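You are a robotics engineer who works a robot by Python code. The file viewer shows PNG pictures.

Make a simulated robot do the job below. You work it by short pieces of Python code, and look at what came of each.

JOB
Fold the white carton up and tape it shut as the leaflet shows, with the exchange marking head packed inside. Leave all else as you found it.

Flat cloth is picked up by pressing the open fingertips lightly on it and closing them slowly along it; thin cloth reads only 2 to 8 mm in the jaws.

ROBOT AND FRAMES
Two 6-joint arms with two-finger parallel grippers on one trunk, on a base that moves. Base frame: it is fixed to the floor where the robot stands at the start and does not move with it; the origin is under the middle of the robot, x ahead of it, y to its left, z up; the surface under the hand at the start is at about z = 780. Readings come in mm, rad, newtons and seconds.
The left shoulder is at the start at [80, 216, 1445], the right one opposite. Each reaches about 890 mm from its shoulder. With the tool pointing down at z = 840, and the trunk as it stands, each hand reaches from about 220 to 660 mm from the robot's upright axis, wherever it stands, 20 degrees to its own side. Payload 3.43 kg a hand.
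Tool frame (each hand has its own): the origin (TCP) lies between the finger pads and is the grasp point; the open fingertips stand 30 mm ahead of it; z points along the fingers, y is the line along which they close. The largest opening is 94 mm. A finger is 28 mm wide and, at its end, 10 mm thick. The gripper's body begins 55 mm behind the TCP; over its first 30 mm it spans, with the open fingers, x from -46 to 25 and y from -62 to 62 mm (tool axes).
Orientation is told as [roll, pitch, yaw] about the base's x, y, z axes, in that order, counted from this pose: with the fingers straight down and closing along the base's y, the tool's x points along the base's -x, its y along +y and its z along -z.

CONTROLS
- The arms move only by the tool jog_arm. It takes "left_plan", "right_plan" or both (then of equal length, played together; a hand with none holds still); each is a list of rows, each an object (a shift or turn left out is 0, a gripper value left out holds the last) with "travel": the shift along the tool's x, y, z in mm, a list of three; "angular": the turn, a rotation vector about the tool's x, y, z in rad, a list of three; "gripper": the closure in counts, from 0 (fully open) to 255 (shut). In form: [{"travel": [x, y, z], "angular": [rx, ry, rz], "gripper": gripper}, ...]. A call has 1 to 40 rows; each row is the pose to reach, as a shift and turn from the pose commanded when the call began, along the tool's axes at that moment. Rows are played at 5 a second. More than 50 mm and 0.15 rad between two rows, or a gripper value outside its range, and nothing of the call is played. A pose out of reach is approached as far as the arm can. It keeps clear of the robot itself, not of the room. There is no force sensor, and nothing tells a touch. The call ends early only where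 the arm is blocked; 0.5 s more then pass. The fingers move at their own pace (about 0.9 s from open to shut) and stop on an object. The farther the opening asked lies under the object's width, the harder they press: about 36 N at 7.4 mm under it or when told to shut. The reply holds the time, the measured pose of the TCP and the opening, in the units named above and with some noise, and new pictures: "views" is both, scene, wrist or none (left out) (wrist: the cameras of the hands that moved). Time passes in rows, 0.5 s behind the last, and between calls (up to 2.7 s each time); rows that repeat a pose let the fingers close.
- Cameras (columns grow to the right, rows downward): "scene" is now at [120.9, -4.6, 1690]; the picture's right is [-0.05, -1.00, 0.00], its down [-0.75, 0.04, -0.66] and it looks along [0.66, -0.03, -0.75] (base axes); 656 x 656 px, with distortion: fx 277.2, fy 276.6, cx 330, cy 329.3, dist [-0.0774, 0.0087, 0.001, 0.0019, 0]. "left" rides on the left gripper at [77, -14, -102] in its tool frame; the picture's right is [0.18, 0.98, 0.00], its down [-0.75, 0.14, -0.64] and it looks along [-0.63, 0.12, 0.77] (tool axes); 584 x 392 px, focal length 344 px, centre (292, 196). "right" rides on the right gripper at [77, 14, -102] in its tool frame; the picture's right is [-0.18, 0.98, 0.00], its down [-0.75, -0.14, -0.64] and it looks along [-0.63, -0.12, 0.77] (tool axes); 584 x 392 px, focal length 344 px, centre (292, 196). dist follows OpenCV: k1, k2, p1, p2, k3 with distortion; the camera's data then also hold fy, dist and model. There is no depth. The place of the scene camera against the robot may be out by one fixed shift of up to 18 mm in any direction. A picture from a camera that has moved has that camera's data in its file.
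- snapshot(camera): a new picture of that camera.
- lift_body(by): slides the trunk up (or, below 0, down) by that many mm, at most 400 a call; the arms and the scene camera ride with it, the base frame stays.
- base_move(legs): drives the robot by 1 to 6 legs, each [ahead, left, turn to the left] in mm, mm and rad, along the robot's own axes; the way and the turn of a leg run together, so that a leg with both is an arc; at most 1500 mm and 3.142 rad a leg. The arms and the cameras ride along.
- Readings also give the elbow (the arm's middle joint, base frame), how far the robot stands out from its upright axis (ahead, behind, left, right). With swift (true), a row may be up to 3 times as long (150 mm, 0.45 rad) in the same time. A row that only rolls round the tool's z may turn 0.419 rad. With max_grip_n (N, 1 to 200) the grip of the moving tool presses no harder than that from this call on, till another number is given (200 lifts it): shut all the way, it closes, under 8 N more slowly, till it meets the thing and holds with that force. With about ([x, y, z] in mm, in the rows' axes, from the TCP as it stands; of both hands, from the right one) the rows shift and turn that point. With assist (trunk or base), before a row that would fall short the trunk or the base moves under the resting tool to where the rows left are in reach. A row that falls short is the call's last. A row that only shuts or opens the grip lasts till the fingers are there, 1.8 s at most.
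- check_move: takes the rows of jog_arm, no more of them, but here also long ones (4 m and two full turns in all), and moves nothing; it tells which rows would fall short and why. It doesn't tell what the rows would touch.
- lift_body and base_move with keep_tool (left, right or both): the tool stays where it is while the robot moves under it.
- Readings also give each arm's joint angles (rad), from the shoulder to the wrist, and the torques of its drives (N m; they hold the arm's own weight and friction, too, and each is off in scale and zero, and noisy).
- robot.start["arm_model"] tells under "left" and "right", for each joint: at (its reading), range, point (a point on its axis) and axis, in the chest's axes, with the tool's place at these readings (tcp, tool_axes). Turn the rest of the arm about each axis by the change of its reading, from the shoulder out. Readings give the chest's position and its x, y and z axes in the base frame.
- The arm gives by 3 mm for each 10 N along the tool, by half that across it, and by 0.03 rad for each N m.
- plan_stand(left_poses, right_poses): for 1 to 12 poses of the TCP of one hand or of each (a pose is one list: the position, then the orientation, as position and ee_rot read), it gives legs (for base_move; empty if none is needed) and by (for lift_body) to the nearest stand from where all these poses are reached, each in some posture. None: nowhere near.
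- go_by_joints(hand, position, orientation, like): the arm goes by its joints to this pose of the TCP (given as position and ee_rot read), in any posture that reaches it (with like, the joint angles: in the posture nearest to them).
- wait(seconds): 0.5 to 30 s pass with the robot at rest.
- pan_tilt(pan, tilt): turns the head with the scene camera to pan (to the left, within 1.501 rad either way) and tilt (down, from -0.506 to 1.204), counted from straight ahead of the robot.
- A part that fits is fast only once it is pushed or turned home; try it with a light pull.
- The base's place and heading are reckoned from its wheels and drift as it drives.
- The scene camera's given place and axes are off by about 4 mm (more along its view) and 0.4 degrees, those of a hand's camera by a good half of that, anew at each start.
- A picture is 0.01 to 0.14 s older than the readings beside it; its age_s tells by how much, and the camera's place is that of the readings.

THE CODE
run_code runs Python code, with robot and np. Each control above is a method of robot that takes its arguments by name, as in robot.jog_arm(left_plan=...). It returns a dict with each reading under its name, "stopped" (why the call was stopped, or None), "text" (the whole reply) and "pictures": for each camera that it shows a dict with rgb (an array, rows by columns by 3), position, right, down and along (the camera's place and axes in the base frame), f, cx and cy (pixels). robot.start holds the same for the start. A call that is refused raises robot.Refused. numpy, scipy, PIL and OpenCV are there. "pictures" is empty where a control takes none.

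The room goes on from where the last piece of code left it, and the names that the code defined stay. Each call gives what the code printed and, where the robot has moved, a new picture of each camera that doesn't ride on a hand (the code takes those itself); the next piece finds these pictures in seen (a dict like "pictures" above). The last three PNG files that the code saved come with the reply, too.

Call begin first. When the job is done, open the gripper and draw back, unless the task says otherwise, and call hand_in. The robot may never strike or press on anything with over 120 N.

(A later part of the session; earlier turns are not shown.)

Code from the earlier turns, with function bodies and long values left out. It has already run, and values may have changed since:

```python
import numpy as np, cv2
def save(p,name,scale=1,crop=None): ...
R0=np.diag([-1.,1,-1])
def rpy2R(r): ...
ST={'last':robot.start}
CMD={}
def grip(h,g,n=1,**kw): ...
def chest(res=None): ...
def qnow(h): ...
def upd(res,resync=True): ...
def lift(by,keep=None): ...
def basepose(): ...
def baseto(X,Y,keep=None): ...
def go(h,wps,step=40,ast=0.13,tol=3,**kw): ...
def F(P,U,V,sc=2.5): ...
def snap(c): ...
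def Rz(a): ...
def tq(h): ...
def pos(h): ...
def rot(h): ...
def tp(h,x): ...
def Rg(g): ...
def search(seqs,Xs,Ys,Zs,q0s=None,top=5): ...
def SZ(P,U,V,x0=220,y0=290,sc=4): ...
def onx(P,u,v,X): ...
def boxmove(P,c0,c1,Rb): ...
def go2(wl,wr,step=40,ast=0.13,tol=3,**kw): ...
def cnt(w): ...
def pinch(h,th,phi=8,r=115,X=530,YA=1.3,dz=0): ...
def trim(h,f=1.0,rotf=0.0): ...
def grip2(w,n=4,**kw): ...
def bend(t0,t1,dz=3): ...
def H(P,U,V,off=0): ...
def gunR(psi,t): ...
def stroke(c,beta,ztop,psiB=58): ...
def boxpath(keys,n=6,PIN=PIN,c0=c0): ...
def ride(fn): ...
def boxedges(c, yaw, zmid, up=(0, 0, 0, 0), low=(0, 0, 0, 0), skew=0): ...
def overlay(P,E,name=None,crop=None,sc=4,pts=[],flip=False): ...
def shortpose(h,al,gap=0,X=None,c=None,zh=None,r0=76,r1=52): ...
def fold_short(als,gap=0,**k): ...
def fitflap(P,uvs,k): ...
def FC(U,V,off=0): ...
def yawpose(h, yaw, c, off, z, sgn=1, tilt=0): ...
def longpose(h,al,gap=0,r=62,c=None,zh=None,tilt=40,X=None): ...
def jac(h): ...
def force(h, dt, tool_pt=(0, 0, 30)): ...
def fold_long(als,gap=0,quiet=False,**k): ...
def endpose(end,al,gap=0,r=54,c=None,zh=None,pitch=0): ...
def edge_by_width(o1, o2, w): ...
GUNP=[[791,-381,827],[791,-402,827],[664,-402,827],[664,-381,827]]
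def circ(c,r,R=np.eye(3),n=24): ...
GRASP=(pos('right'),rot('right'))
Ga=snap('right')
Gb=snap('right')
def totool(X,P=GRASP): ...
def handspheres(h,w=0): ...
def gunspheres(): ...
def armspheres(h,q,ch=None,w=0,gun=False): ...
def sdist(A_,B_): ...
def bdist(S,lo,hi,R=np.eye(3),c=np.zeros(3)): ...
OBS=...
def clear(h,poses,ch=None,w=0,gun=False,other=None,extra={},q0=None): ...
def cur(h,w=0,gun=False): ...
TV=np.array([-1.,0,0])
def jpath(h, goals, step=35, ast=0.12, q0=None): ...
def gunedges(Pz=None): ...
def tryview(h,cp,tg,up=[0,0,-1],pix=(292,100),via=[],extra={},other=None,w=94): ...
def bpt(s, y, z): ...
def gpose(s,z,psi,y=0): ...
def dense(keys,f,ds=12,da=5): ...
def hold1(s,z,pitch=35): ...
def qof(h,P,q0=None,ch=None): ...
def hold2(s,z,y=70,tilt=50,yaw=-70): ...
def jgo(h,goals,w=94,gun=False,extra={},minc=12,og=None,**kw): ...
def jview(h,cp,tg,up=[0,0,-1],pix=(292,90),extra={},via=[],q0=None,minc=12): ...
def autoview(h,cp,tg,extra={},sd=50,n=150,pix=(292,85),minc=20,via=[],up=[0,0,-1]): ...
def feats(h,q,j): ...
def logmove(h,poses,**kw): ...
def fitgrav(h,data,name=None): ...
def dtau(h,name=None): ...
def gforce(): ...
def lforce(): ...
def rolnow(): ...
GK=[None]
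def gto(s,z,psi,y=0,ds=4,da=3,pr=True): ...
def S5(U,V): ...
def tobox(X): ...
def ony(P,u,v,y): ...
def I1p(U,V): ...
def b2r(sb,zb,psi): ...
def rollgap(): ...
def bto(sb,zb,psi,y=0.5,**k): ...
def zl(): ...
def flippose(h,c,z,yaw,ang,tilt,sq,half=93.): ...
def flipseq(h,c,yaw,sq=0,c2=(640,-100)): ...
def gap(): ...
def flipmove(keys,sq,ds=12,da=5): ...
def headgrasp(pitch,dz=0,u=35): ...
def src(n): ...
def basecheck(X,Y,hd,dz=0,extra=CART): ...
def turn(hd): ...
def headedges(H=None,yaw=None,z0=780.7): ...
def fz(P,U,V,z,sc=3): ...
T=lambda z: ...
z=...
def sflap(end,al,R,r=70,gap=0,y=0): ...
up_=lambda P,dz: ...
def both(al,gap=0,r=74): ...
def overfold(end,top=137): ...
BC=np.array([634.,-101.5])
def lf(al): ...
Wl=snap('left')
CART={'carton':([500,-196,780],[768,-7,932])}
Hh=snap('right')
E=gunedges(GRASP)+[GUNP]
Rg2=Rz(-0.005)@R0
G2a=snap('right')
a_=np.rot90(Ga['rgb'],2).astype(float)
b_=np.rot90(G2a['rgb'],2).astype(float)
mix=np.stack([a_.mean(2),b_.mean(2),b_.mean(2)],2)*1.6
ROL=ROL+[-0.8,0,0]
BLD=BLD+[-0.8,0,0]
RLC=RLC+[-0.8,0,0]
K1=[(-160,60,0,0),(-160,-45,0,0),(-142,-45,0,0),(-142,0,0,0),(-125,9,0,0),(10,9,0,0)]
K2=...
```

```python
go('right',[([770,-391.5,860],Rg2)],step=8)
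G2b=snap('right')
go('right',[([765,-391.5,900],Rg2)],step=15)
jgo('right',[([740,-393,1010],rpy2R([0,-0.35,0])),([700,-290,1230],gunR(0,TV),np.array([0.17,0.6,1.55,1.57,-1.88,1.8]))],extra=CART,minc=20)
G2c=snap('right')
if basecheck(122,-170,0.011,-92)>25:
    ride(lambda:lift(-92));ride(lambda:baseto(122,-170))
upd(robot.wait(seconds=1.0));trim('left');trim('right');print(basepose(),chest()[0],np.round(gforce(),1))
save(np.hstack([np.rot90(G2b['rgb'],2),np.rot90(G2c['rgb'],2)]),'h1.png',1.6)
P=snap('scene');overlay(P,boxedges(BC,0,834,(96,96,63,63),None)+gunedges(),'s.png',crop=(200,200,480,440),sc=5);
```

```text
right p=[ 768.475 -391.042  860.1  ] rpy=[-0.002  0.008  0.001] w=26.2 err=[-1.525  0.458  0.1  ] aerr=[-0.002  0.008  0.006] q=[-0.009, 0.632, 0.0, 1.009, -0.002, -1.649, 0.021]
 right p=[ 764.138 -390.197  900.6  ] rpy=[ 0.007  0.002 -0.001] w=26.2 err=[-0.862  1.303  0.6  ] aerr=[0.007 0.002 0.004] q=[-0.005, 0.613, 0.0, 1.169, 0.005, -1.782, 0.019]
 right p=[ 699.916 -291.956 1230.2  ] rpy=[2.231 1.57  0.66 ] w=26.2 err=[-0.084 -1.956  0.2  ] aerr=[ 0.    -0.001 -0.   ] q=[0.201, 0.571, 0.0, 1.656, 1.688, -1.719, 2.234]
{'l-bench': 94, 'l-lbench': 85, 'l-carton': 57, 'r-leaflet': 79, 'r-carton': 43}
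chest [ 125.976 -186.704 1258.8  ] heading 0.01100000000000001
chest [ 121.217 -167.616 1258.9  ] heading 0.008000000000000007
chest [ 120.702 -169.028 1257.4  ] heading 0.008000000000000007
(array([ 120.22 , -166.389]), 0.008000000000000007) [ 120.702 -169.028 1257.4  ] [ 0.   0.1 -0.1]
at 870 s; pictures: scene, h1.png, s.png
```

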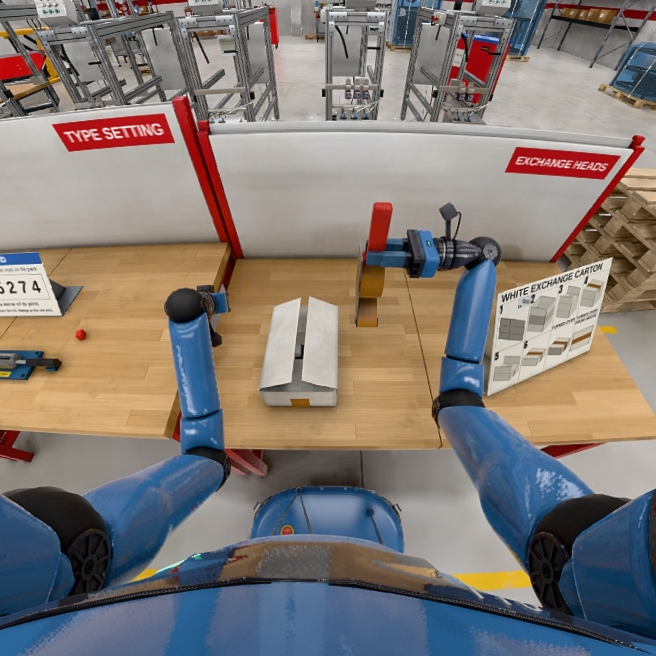

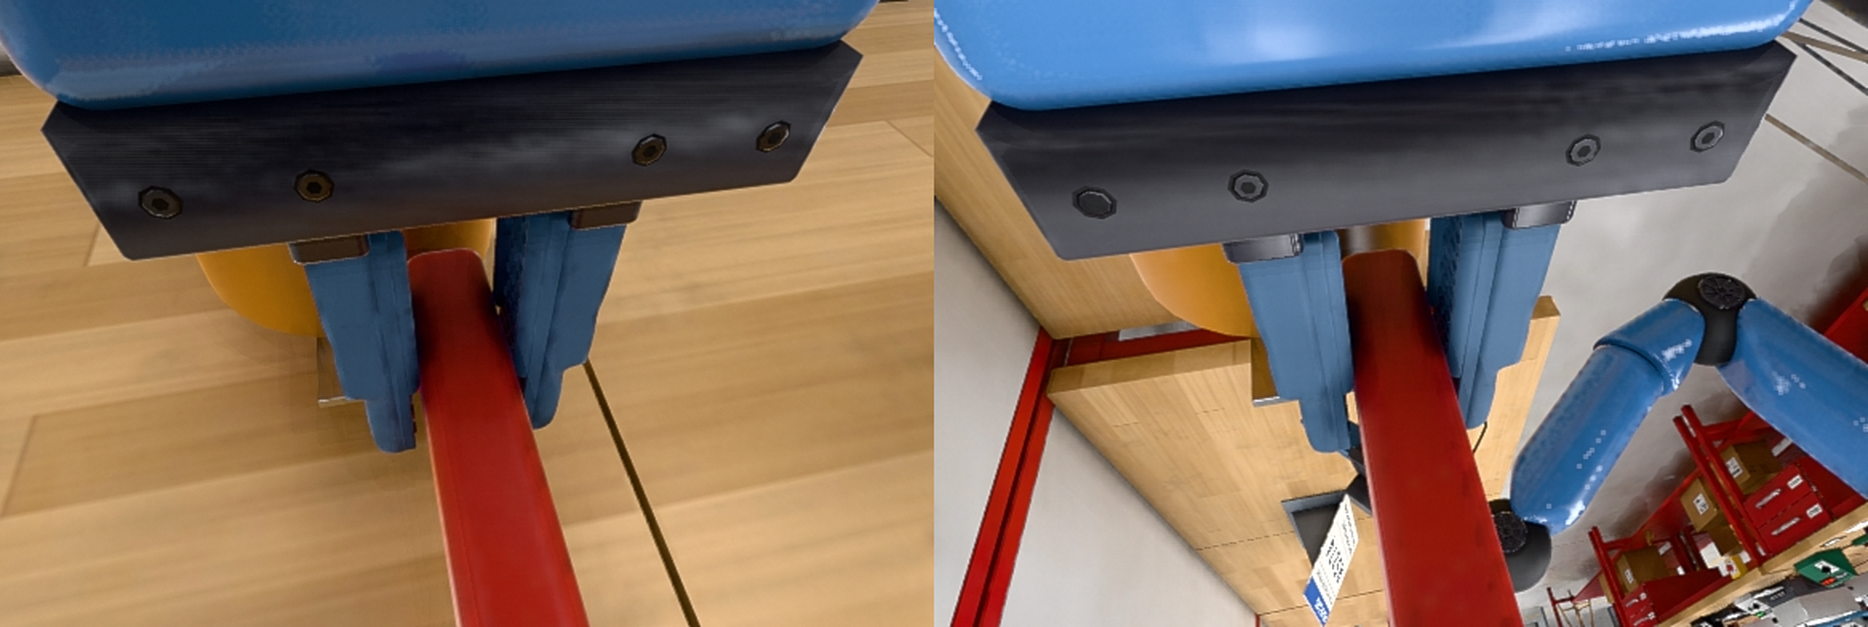

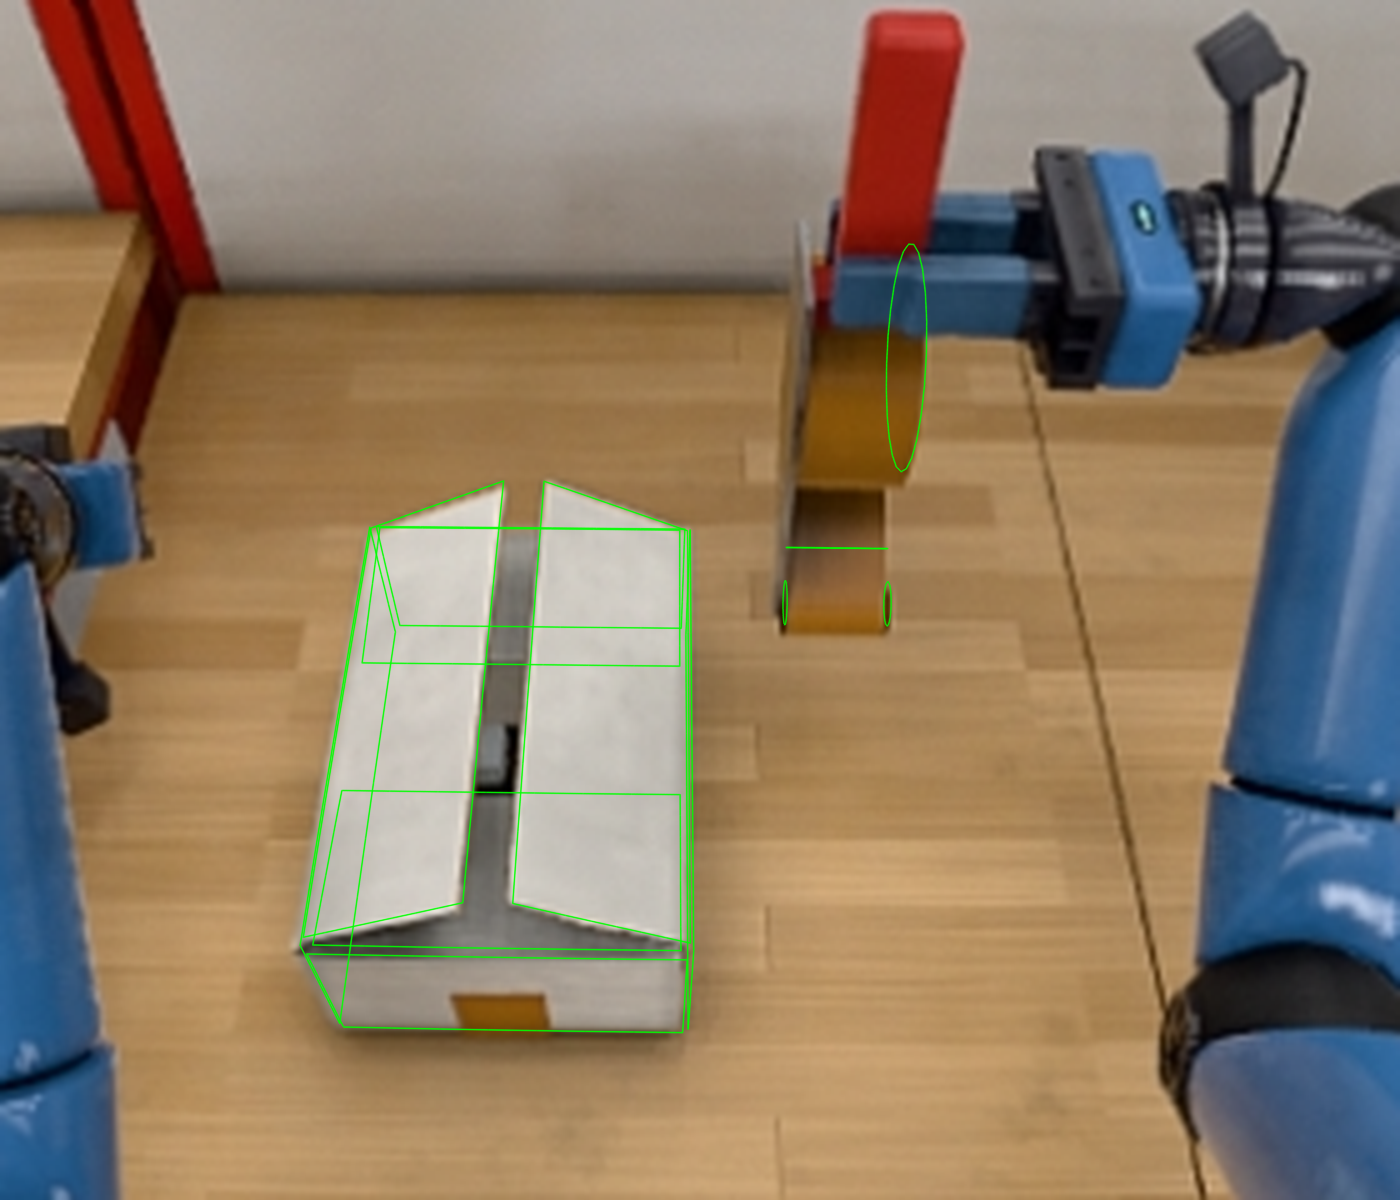

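```python
p,R=CMD['right'];
go('right',[(p+[60,0,25],R),gpose(-180,85,0,-100),gpose(-180,75,0,0),gpose(-180,20,0,0)],step=20);GK[0]=(-180,20,0,0)
grip('left',cnt(50),1)
V3=autoview('left',[830,60,900],[770,-100,850],extra=CART,sd=35,n=120,pix=(292,80))
E=boxedges(BC,0,834,(96,96,63,63),None)+gunedges()
overlay(V3,E,'h1.png',sc=3,flip=True);save(np.rot90(V3['rgb'],2).copy(),'h2.png',3)
```

```text
right p=[ 846.449 -111.808 1094.7  ] rpy=[-0.066  1.569 -1.639] w=26.2 err=[-0.239  0.11  -0.25 ] aerr=[-0.002  0.     0.002] q=[-0.096, 1.016, 0.0, 0.663, 1.559, -1.463, 1.679]
 left p=[727.389 134.85  936.5  ] rpy=[ 0.001 -0.748  0.155] w=49.7 err=[-0.718  2.187  0.1  ] aerr=[ 0.     0.003 -0.001] q=[0.157, 0.253, 0.0, 1.998, 0.007, -1.504, -0.007]
Traceback (most recent call last):
  File "code155", line 4, in <module>
    V3=autoview('left',[830,60,900],[770,-100,850],extra=CART,sd=35,n=120,pix=(292,80))
  File "code76", line 16, in autoview
    raise RuntimeError('no view')
RuntimeError: no view
at 877 s; pictures: scene
```

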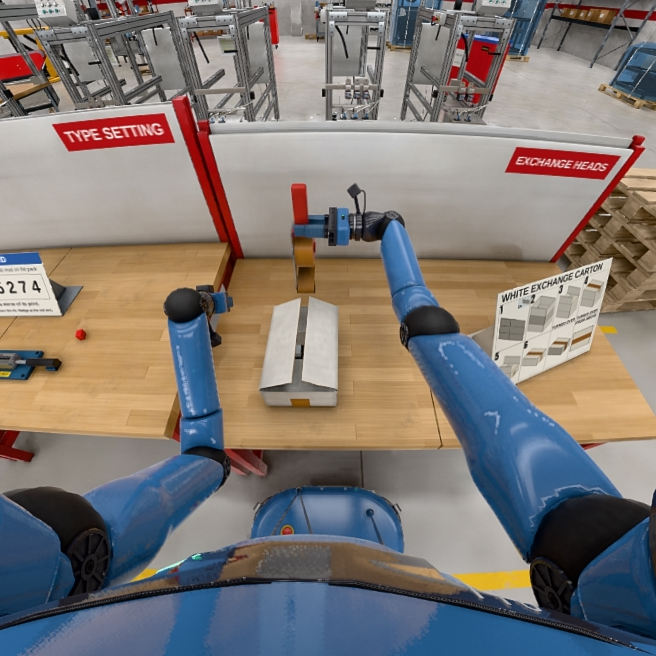

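```python
V3=None
for cp_,sd in (([800,130,960],45),([760,130,1000],50)):
    try:
        V3=autoview('left',cp_,[785,-100,870],extra=CART,sd=sd,n=200,pix=(292,90));break
    except RuntimeError as ex: print(ex)
if V3:
    E=boxedges(BC,0,834,(96,96,63,63),None)+gunedges()
    overlay(V3,E,'h1.png',sc=3,flip=True);save(np.rot90(V3['rgb'],2).copy(),'h2.png',3)
```

```text
camera at [823.726 171.302 959.118]
at 881 s; pictures: scene, h1.png, h2.png
```

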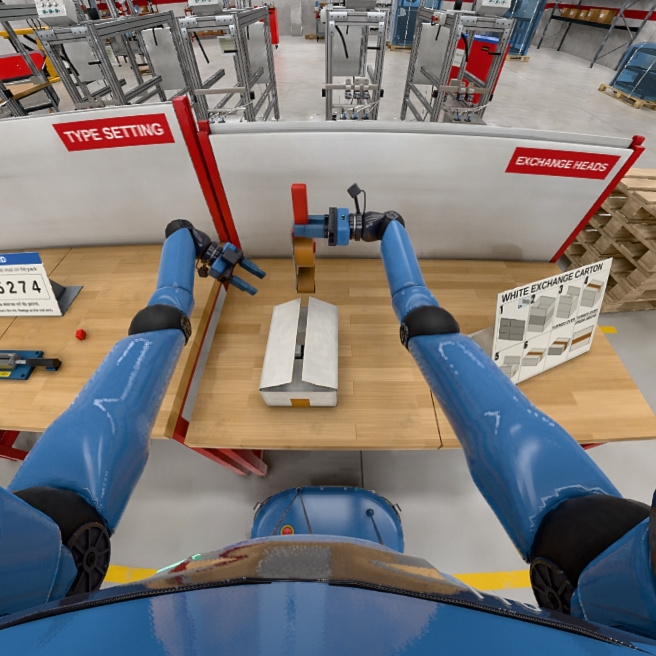

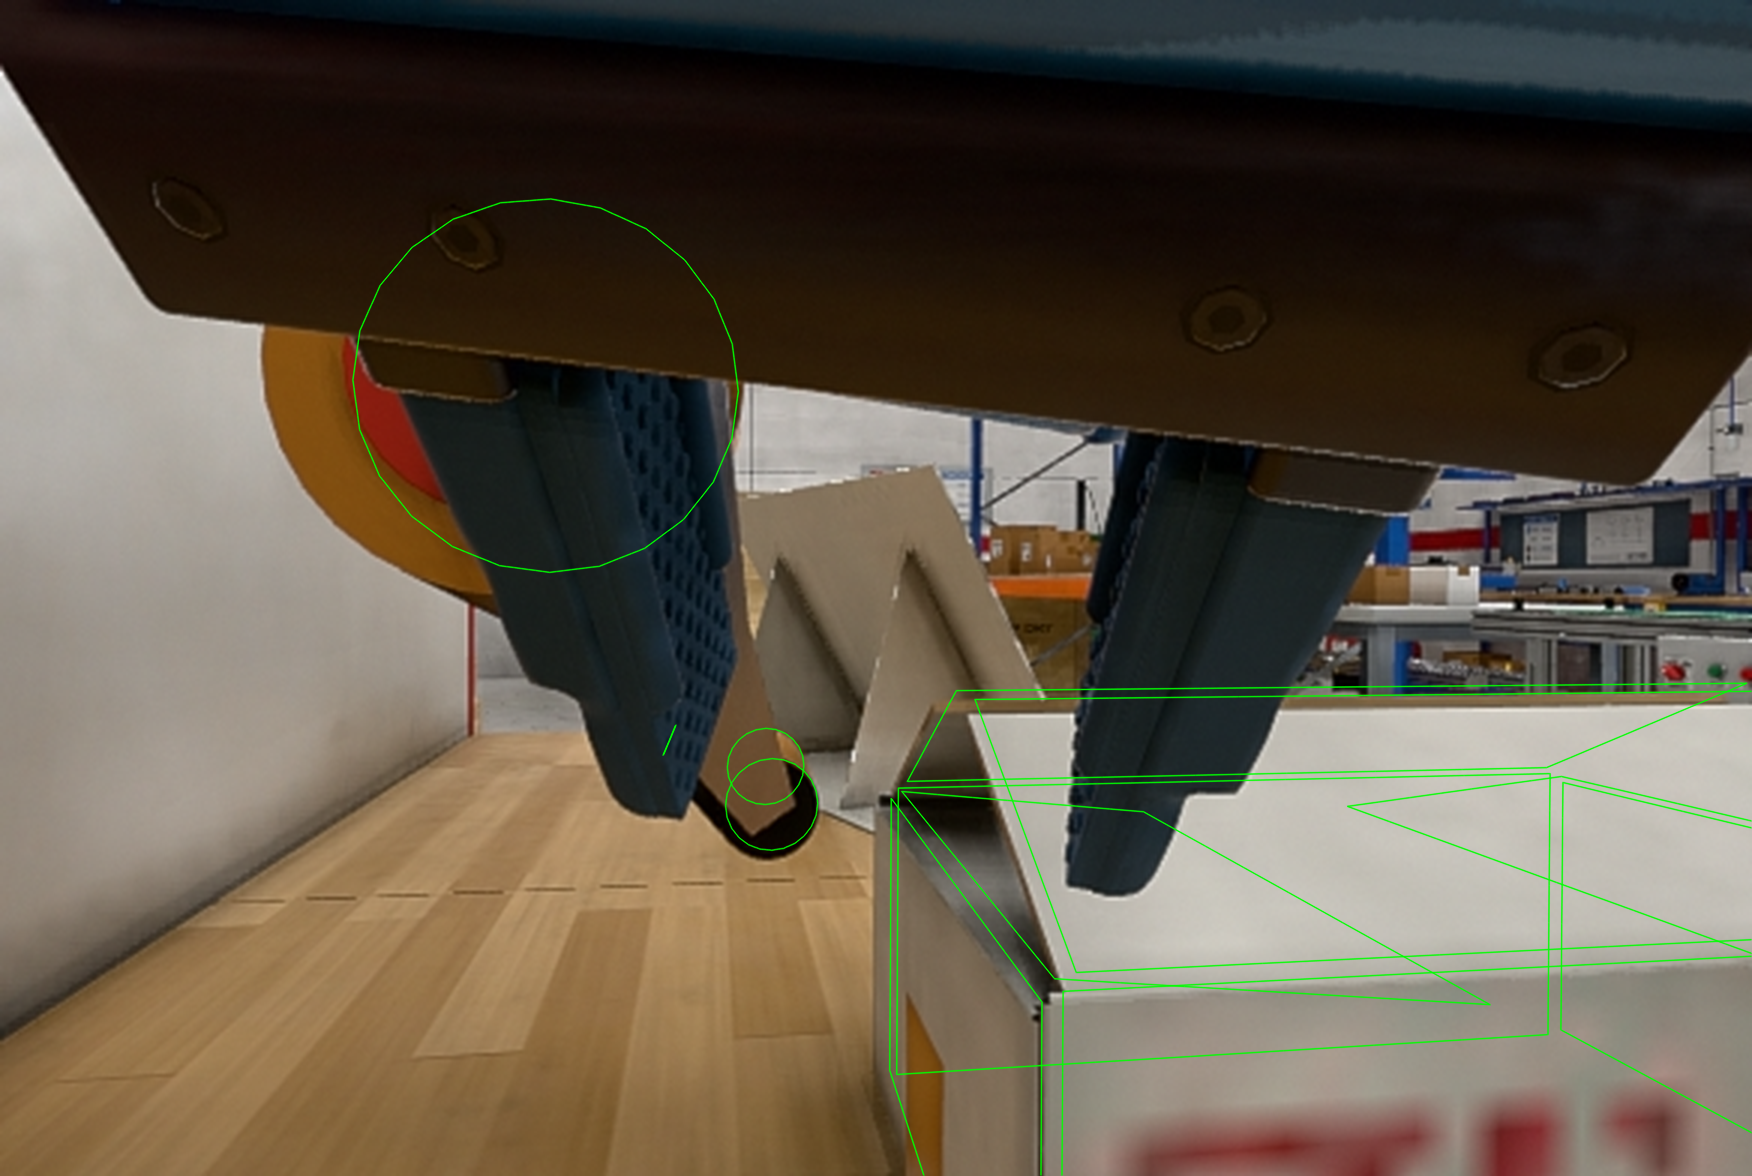

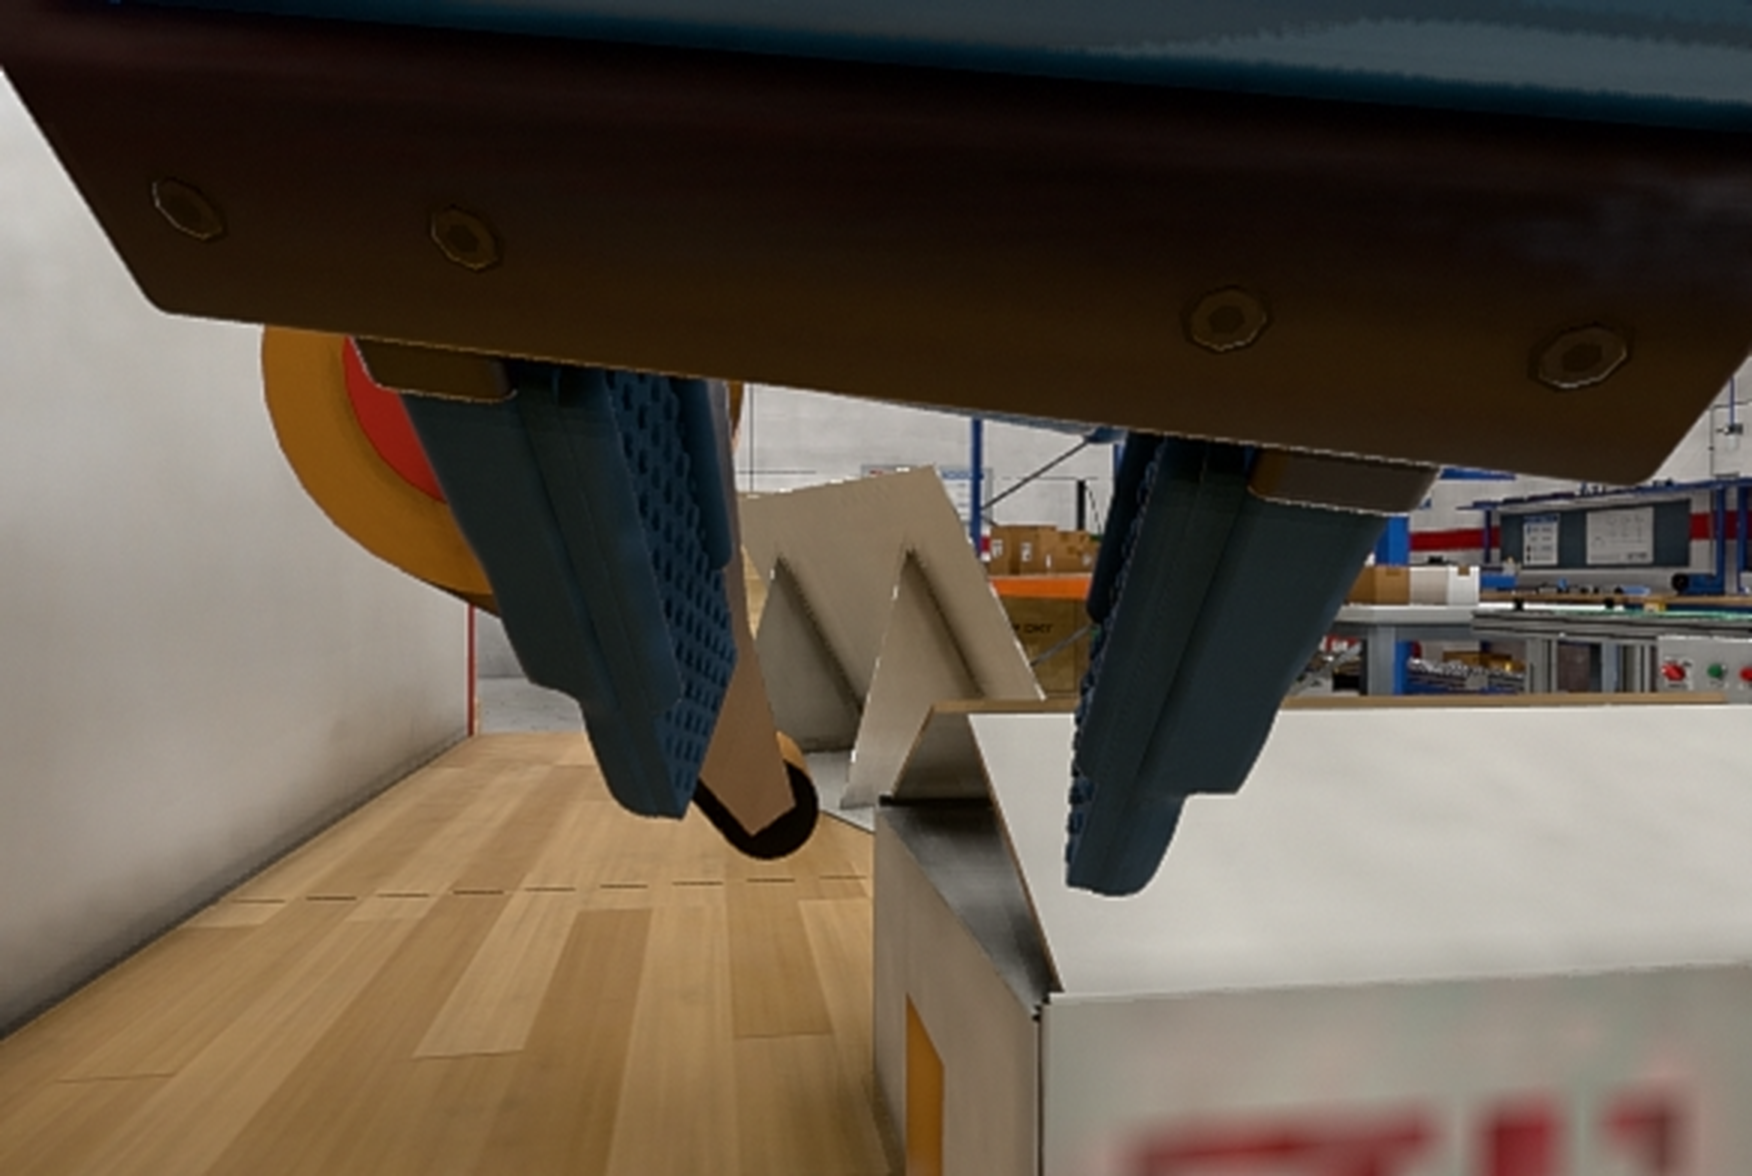

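```python
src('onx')
for U,V in ((906,993),(943,1062),(875,812),(1040,1020)):
    print(np.round(onx(*F(V3,U,V,3),769.5),1))
V4=autoview('left',[640,170,930],[634,-8,835],extra=CART,sd=35,n=200,pix=(292,85))
save(np.rot90(V4['rgb'],2).copy(),'h2.png',3)
```

```text
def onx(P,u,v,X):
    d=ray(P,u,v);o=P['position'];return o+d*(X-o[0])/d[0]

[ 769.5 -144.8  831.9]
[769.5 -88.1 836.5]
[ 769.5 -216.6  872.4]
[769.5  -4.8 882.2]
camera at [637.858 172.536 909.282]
at 883 s; pictures: scene, h2.png
```

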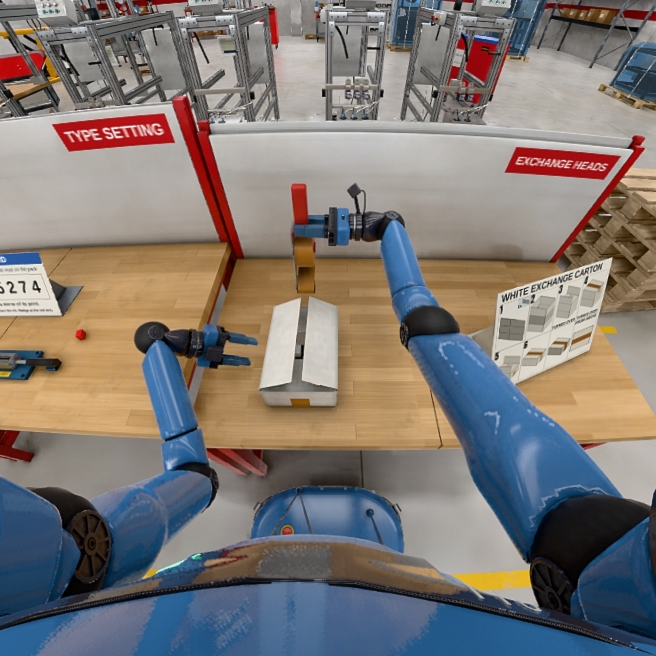

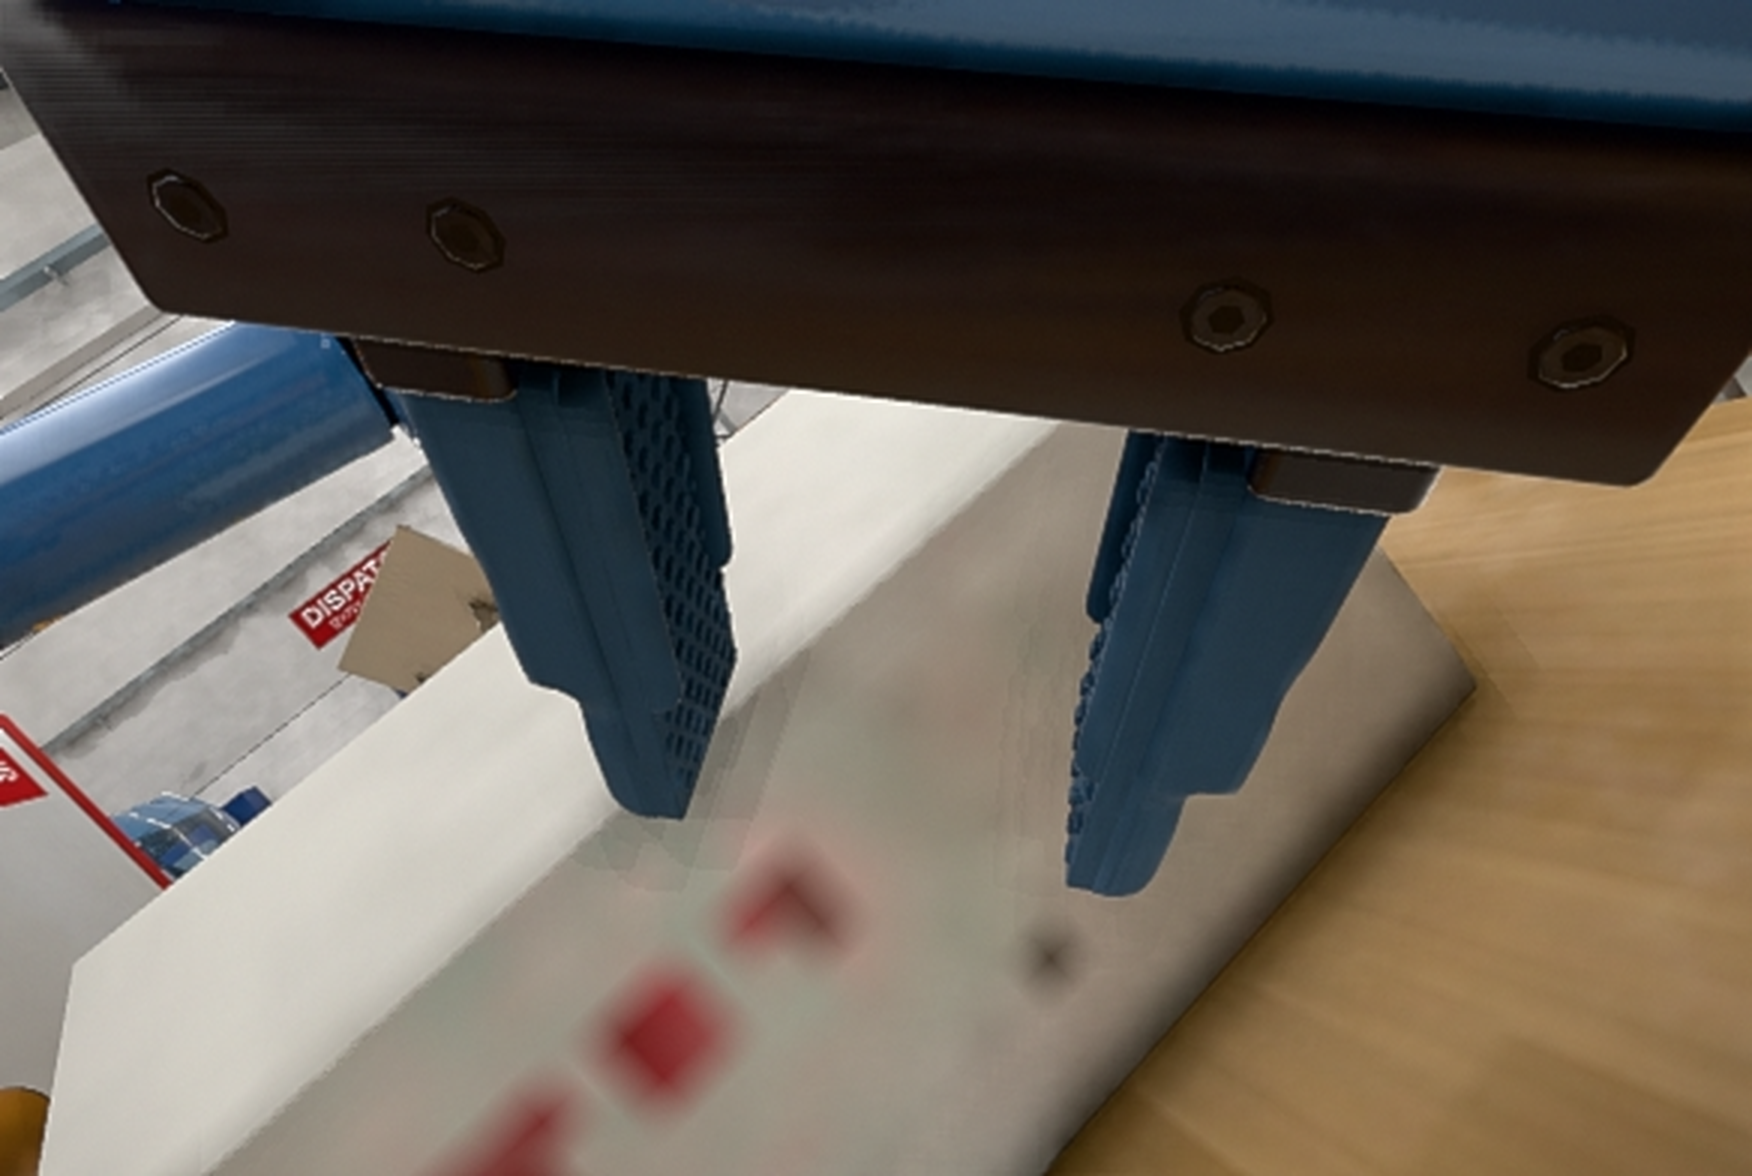

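```python
BX=dict(c=np.array([635.,-101.]),yaw=-0.004,top=886.)
p,R=CMD['left']
jgo('left',[(p+[0,10,90],R),hold1(-10,85,38)+(np.array([-0.43,0.14,2.16,-0.26,-1.68,0.32]),)],extra=CART,minc=15)
go('left',[hold1(-10,50,38)],step=12);trim('left',0.6);go('left',[hold1(-10,48,38)],quiet=True);tL0=tq('left')
for z in (35,22,10,4,1,-1,-3,-4.5,-6):
    go('left',[hold1(-10,z,38)],step=5,quiet=True);f=lforce();print(z,np.round(tobox(tp('left',[14,0,30])),1),np.round(f,1))
    if f[2]<-16: break
HZ=z
P=snap('scene');overlay(P,boxedges(BX['c'],BX['yaw'],834,(96,96,90,90),None)+gunedges(),'s.png',crop=(220,230,400,420),sc=6)
Wl=snap('left');overlay(Wl,[[bpt(-133,0,0),bpt(133,0,0)]]+gunedges(),'h1.png',sc=2.5,flip=True);
```

```text
ik fail 13.398173725507972 0.06539918447104892 [ 0.432  0.296  1.975  1.132 -2.007 -2.12 ]
left (np.float64(0.006113792472915153), np.float64(0.0), np.float64(0.1304983392133343)) 0.0002386160663453253 {'bench': 90, 'lbench': 51, 'panel': 396, 'leaflet': 423, 'carton': -11, 'other': 120}
Traceback (most recent call last):
  File "code158", line 3, in <module>
    jgo('left',[(p+[0,10,90],R),hold1(-10,85,38)+(np.array([-0.43,0.14,2.16,-0.26,-1.68,0.32]),)],extra=CART,minc=15)
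    ~~~^^^^^^^^^^^^^^^^^^^^^^^^^^^^^^^^^^^^^^^^^^^^^^^^^^^^^^^^^^^^^^^^^^^^^^^^^^^^^^^^^^^^^^^^^^^^^^^^^^^^^^^^^^^^^^
  File "code75", line 12, in jgo
    if r[0]>2 or e>2 or min(cs.values())<minc: print(h,r[:3],e,cs);raise RuntimeError('path not clear')
                                                                   ^^^^^^^^^^^^^^^^^^^^^^^^^^^^^^^^^^^^
RuntimeError: path not clear
at 883 s; pictures: none, as the robot has not moved
```

```python
print(qnow('left'))
qh=qof('left',hold1(-10,95,38),np.array([-0.43,0.14,2.16,-0.26,-1.68,0.32]));print(qh)
q1=qnow('left').copy();q1[1]+=0.1;q1[2]+=0.15
jgo('left',[q1,np.array([0.2,0.35,2.15,0,-1.5,0]),np.array([-0.1,0.35,2.2,-0.1,-1.6,0.1]),qh],extra=CART,minc=15)
go('left',[hold1(-10,50,38)],step=12);trim('left',0.6);go('left',[hold1(-10,48,38)],quiet=True);tL0=tq('left')
for z in (35,22,10,4,1,-1,-3,-4.5,-6):
    go('left',[hold1(-10,z,38)],step=5,quiet=True);f=lforce();print(z,np.round(tobox(tp('left',[14,0,30])),1),np.round(f,1))
    if f[2]<-16: break
HZ=z
P=snap('scene');overlay(P,boxedges(BX['c'],BX['yaw'],834,(96,96,90,90),None)+gunedges(),'s.png',crop=(220,230,400,420),sc=6)
Wl=snap('left');overlay(Wl,[[bpt(-133,0,0),bpt(133,0,0)]]+gunedges(),'h1.png',sc=2.5,flip=True);
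```

```text
[ 0.415  0.175  1.833  1.019 -1.93  -2.365]
[-0.452  0.315  2.272 -0.286 -1.957  0.243]
 left p=[ 637.232 -100.33  1015.2  ] rpy=[-0.004 -0.663  0.   ] w=49.7 err=[-0.33  0.68  1.94] aerr=[-0.003  0.     0.002] q=[-0.449, 0.314, 0.0, 2.279, -0.284, -1.96, 0.243]
 left p=[636.712 -99.97  969.7  ] rpy=[-0.002 -0.66   0.001] w=49.7 err=[-0.851  1.04   1.44 ] aerr=[-0.002  0.003  0.004] q=[-0.449, 0.211, 0.0, 2.234, -0.271, -1.82, 0.284]
35 [-10.5   1.1  34.1] [-0.  -0.3  0.2]
22 [-9.7  1.1 23.3] [-0.3 -0.3 -2. ]
10 [-8.8 -0.8 13.3] [-0.1  0.6 -4.4]
4 [-9.5 -1.   7.1] [ 0.1  0.4 -6. ]
1 [-9.5  0.3  3.9] [-1.4  0.3 -5.9]
-1 [-9.4  0.4  3.1] [-0.5  0.1 -6. ]
-3 [-8.6  0.3  1.5] [ 0.8  0.4 -7.1]
-4.5 [-9.9  1.5 -1.7] [ 0.4  0.3 -7.2]
-6 [-9.4 -0.7 -2.5] [-0.1  1.2 -8. ]
at 898 s; pictures: scene, s.png, h1.png
```

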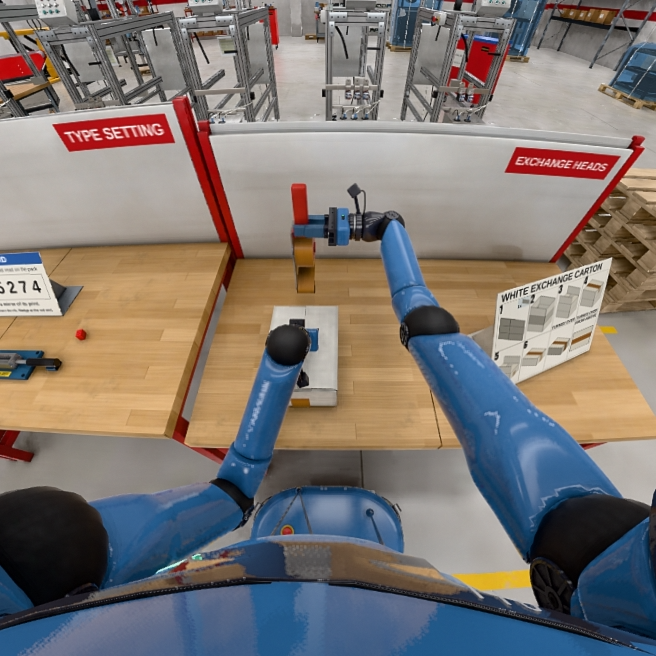

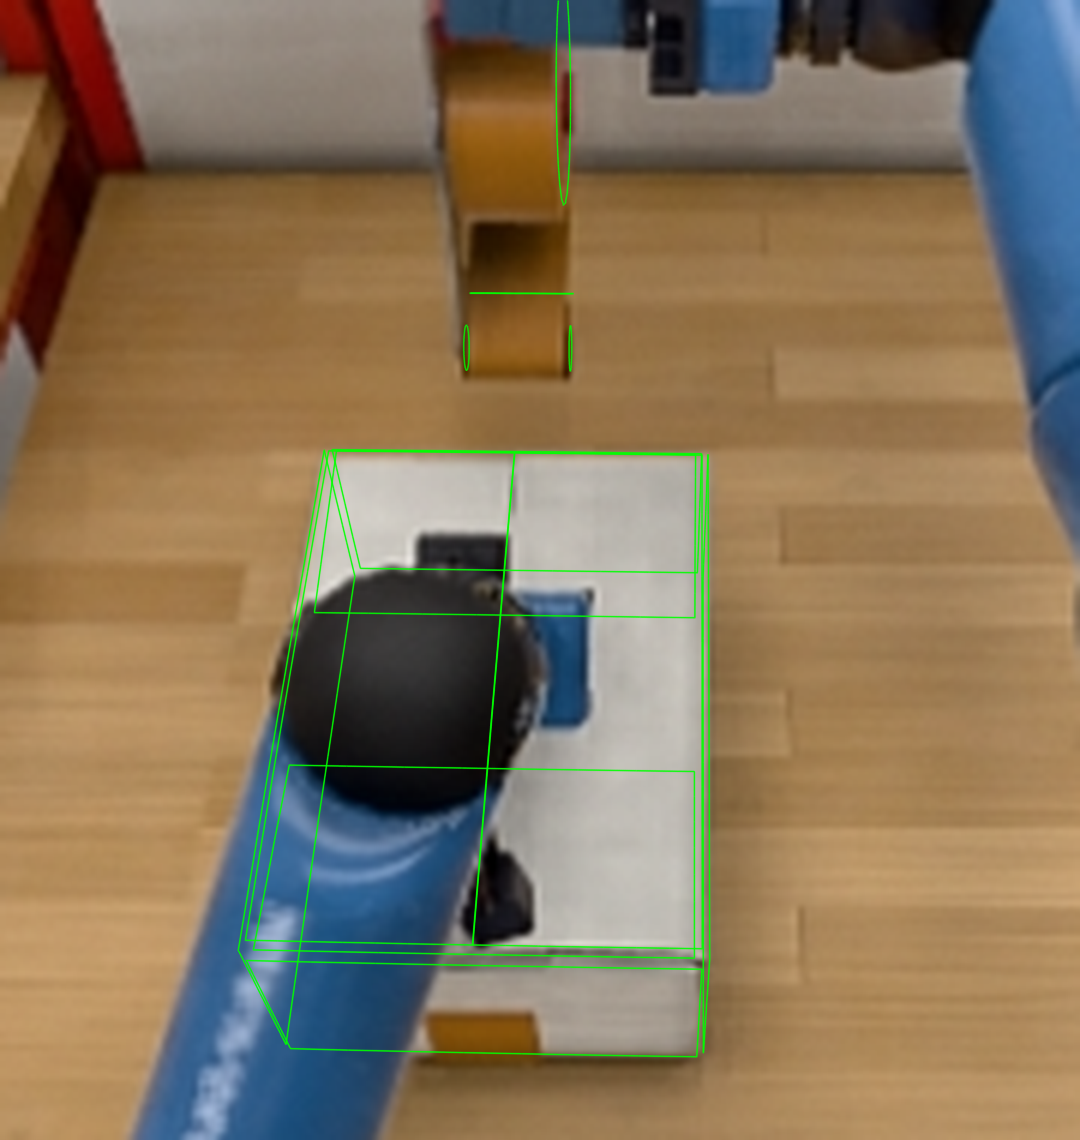

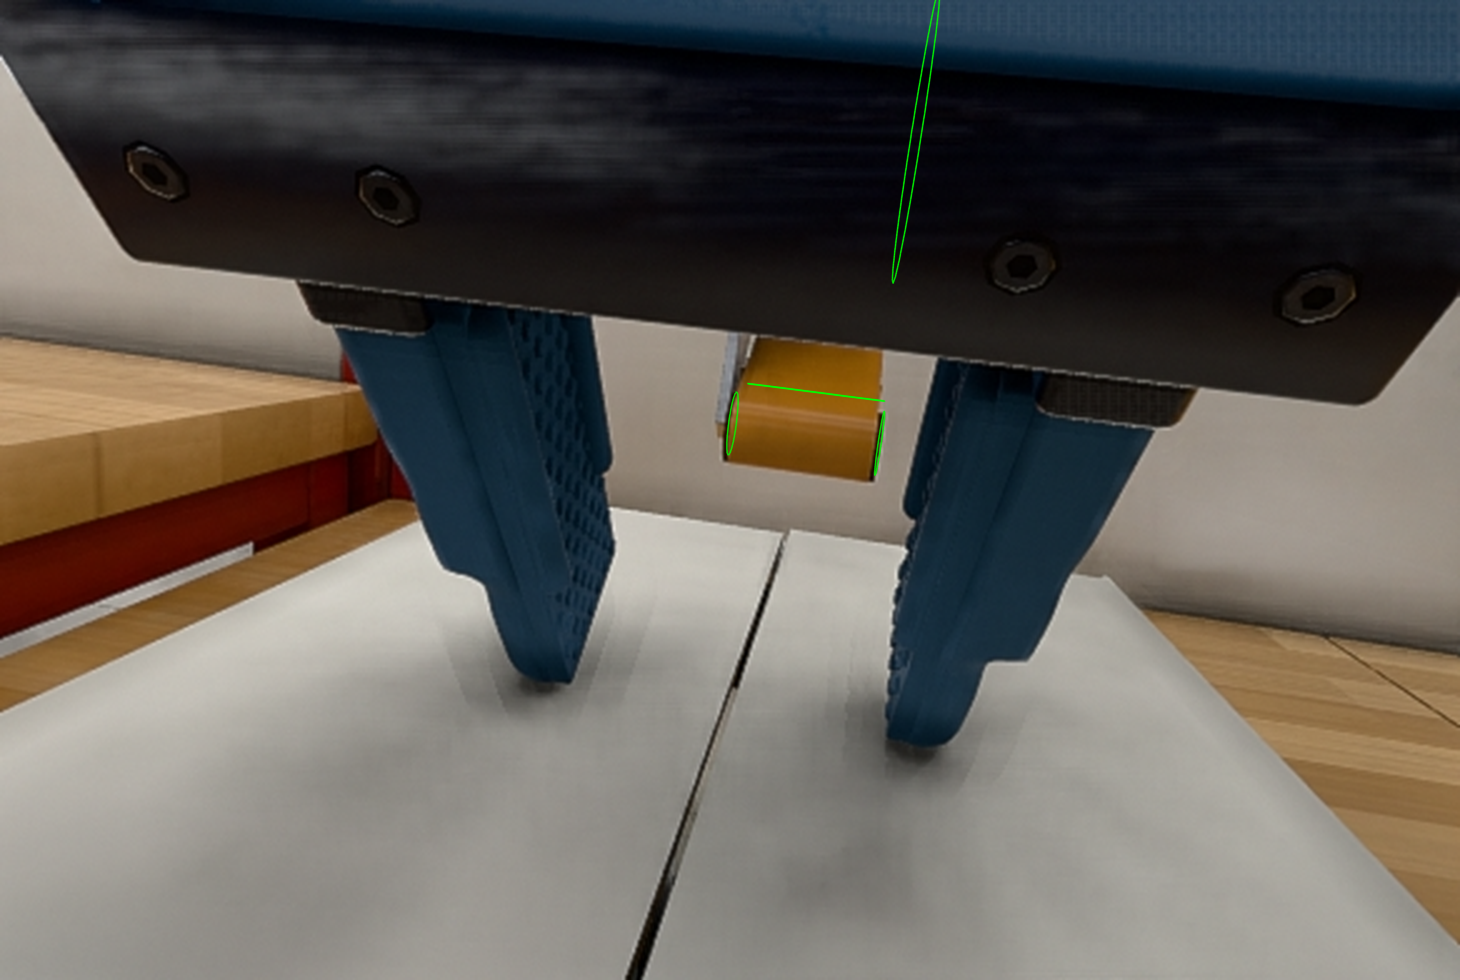

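```python
for z in (-7.5,-9,-10,-11,-12):
    go('left',[hold1(-10,z,38)],step=5,quiet=True);f=lforce();print(z,np.round(tobox(tp('left',[14,0,30])),1),np.round(f,1))
    if f[2]<-16: break
HZ=z
Wl=snap('left');overlay(Wl,[[bpt(-133,0,0),bpt(60,0,0)]]+gunedges(),'h1.png',sc=2.5,flip=True)
P=snap('scene');save(P,'s.png',8,crop=(250,285,360,420))
```

```text
-7.5 [-9.3 -0.7 -2.7] [  0.2   0.4 -11.3]
-9 [-9.4 -0.7 -2.8] [  0.1  -0.3 -13.4]
-10 [-9.4 -0.7 -2.8] [ -0.2   1.1 -15.6]
-11 [-9.4 -0.7 -2.8] [ -0.4   0.1 -16.7]
at 899 s; pictures: scene, h1.png, s.png
```

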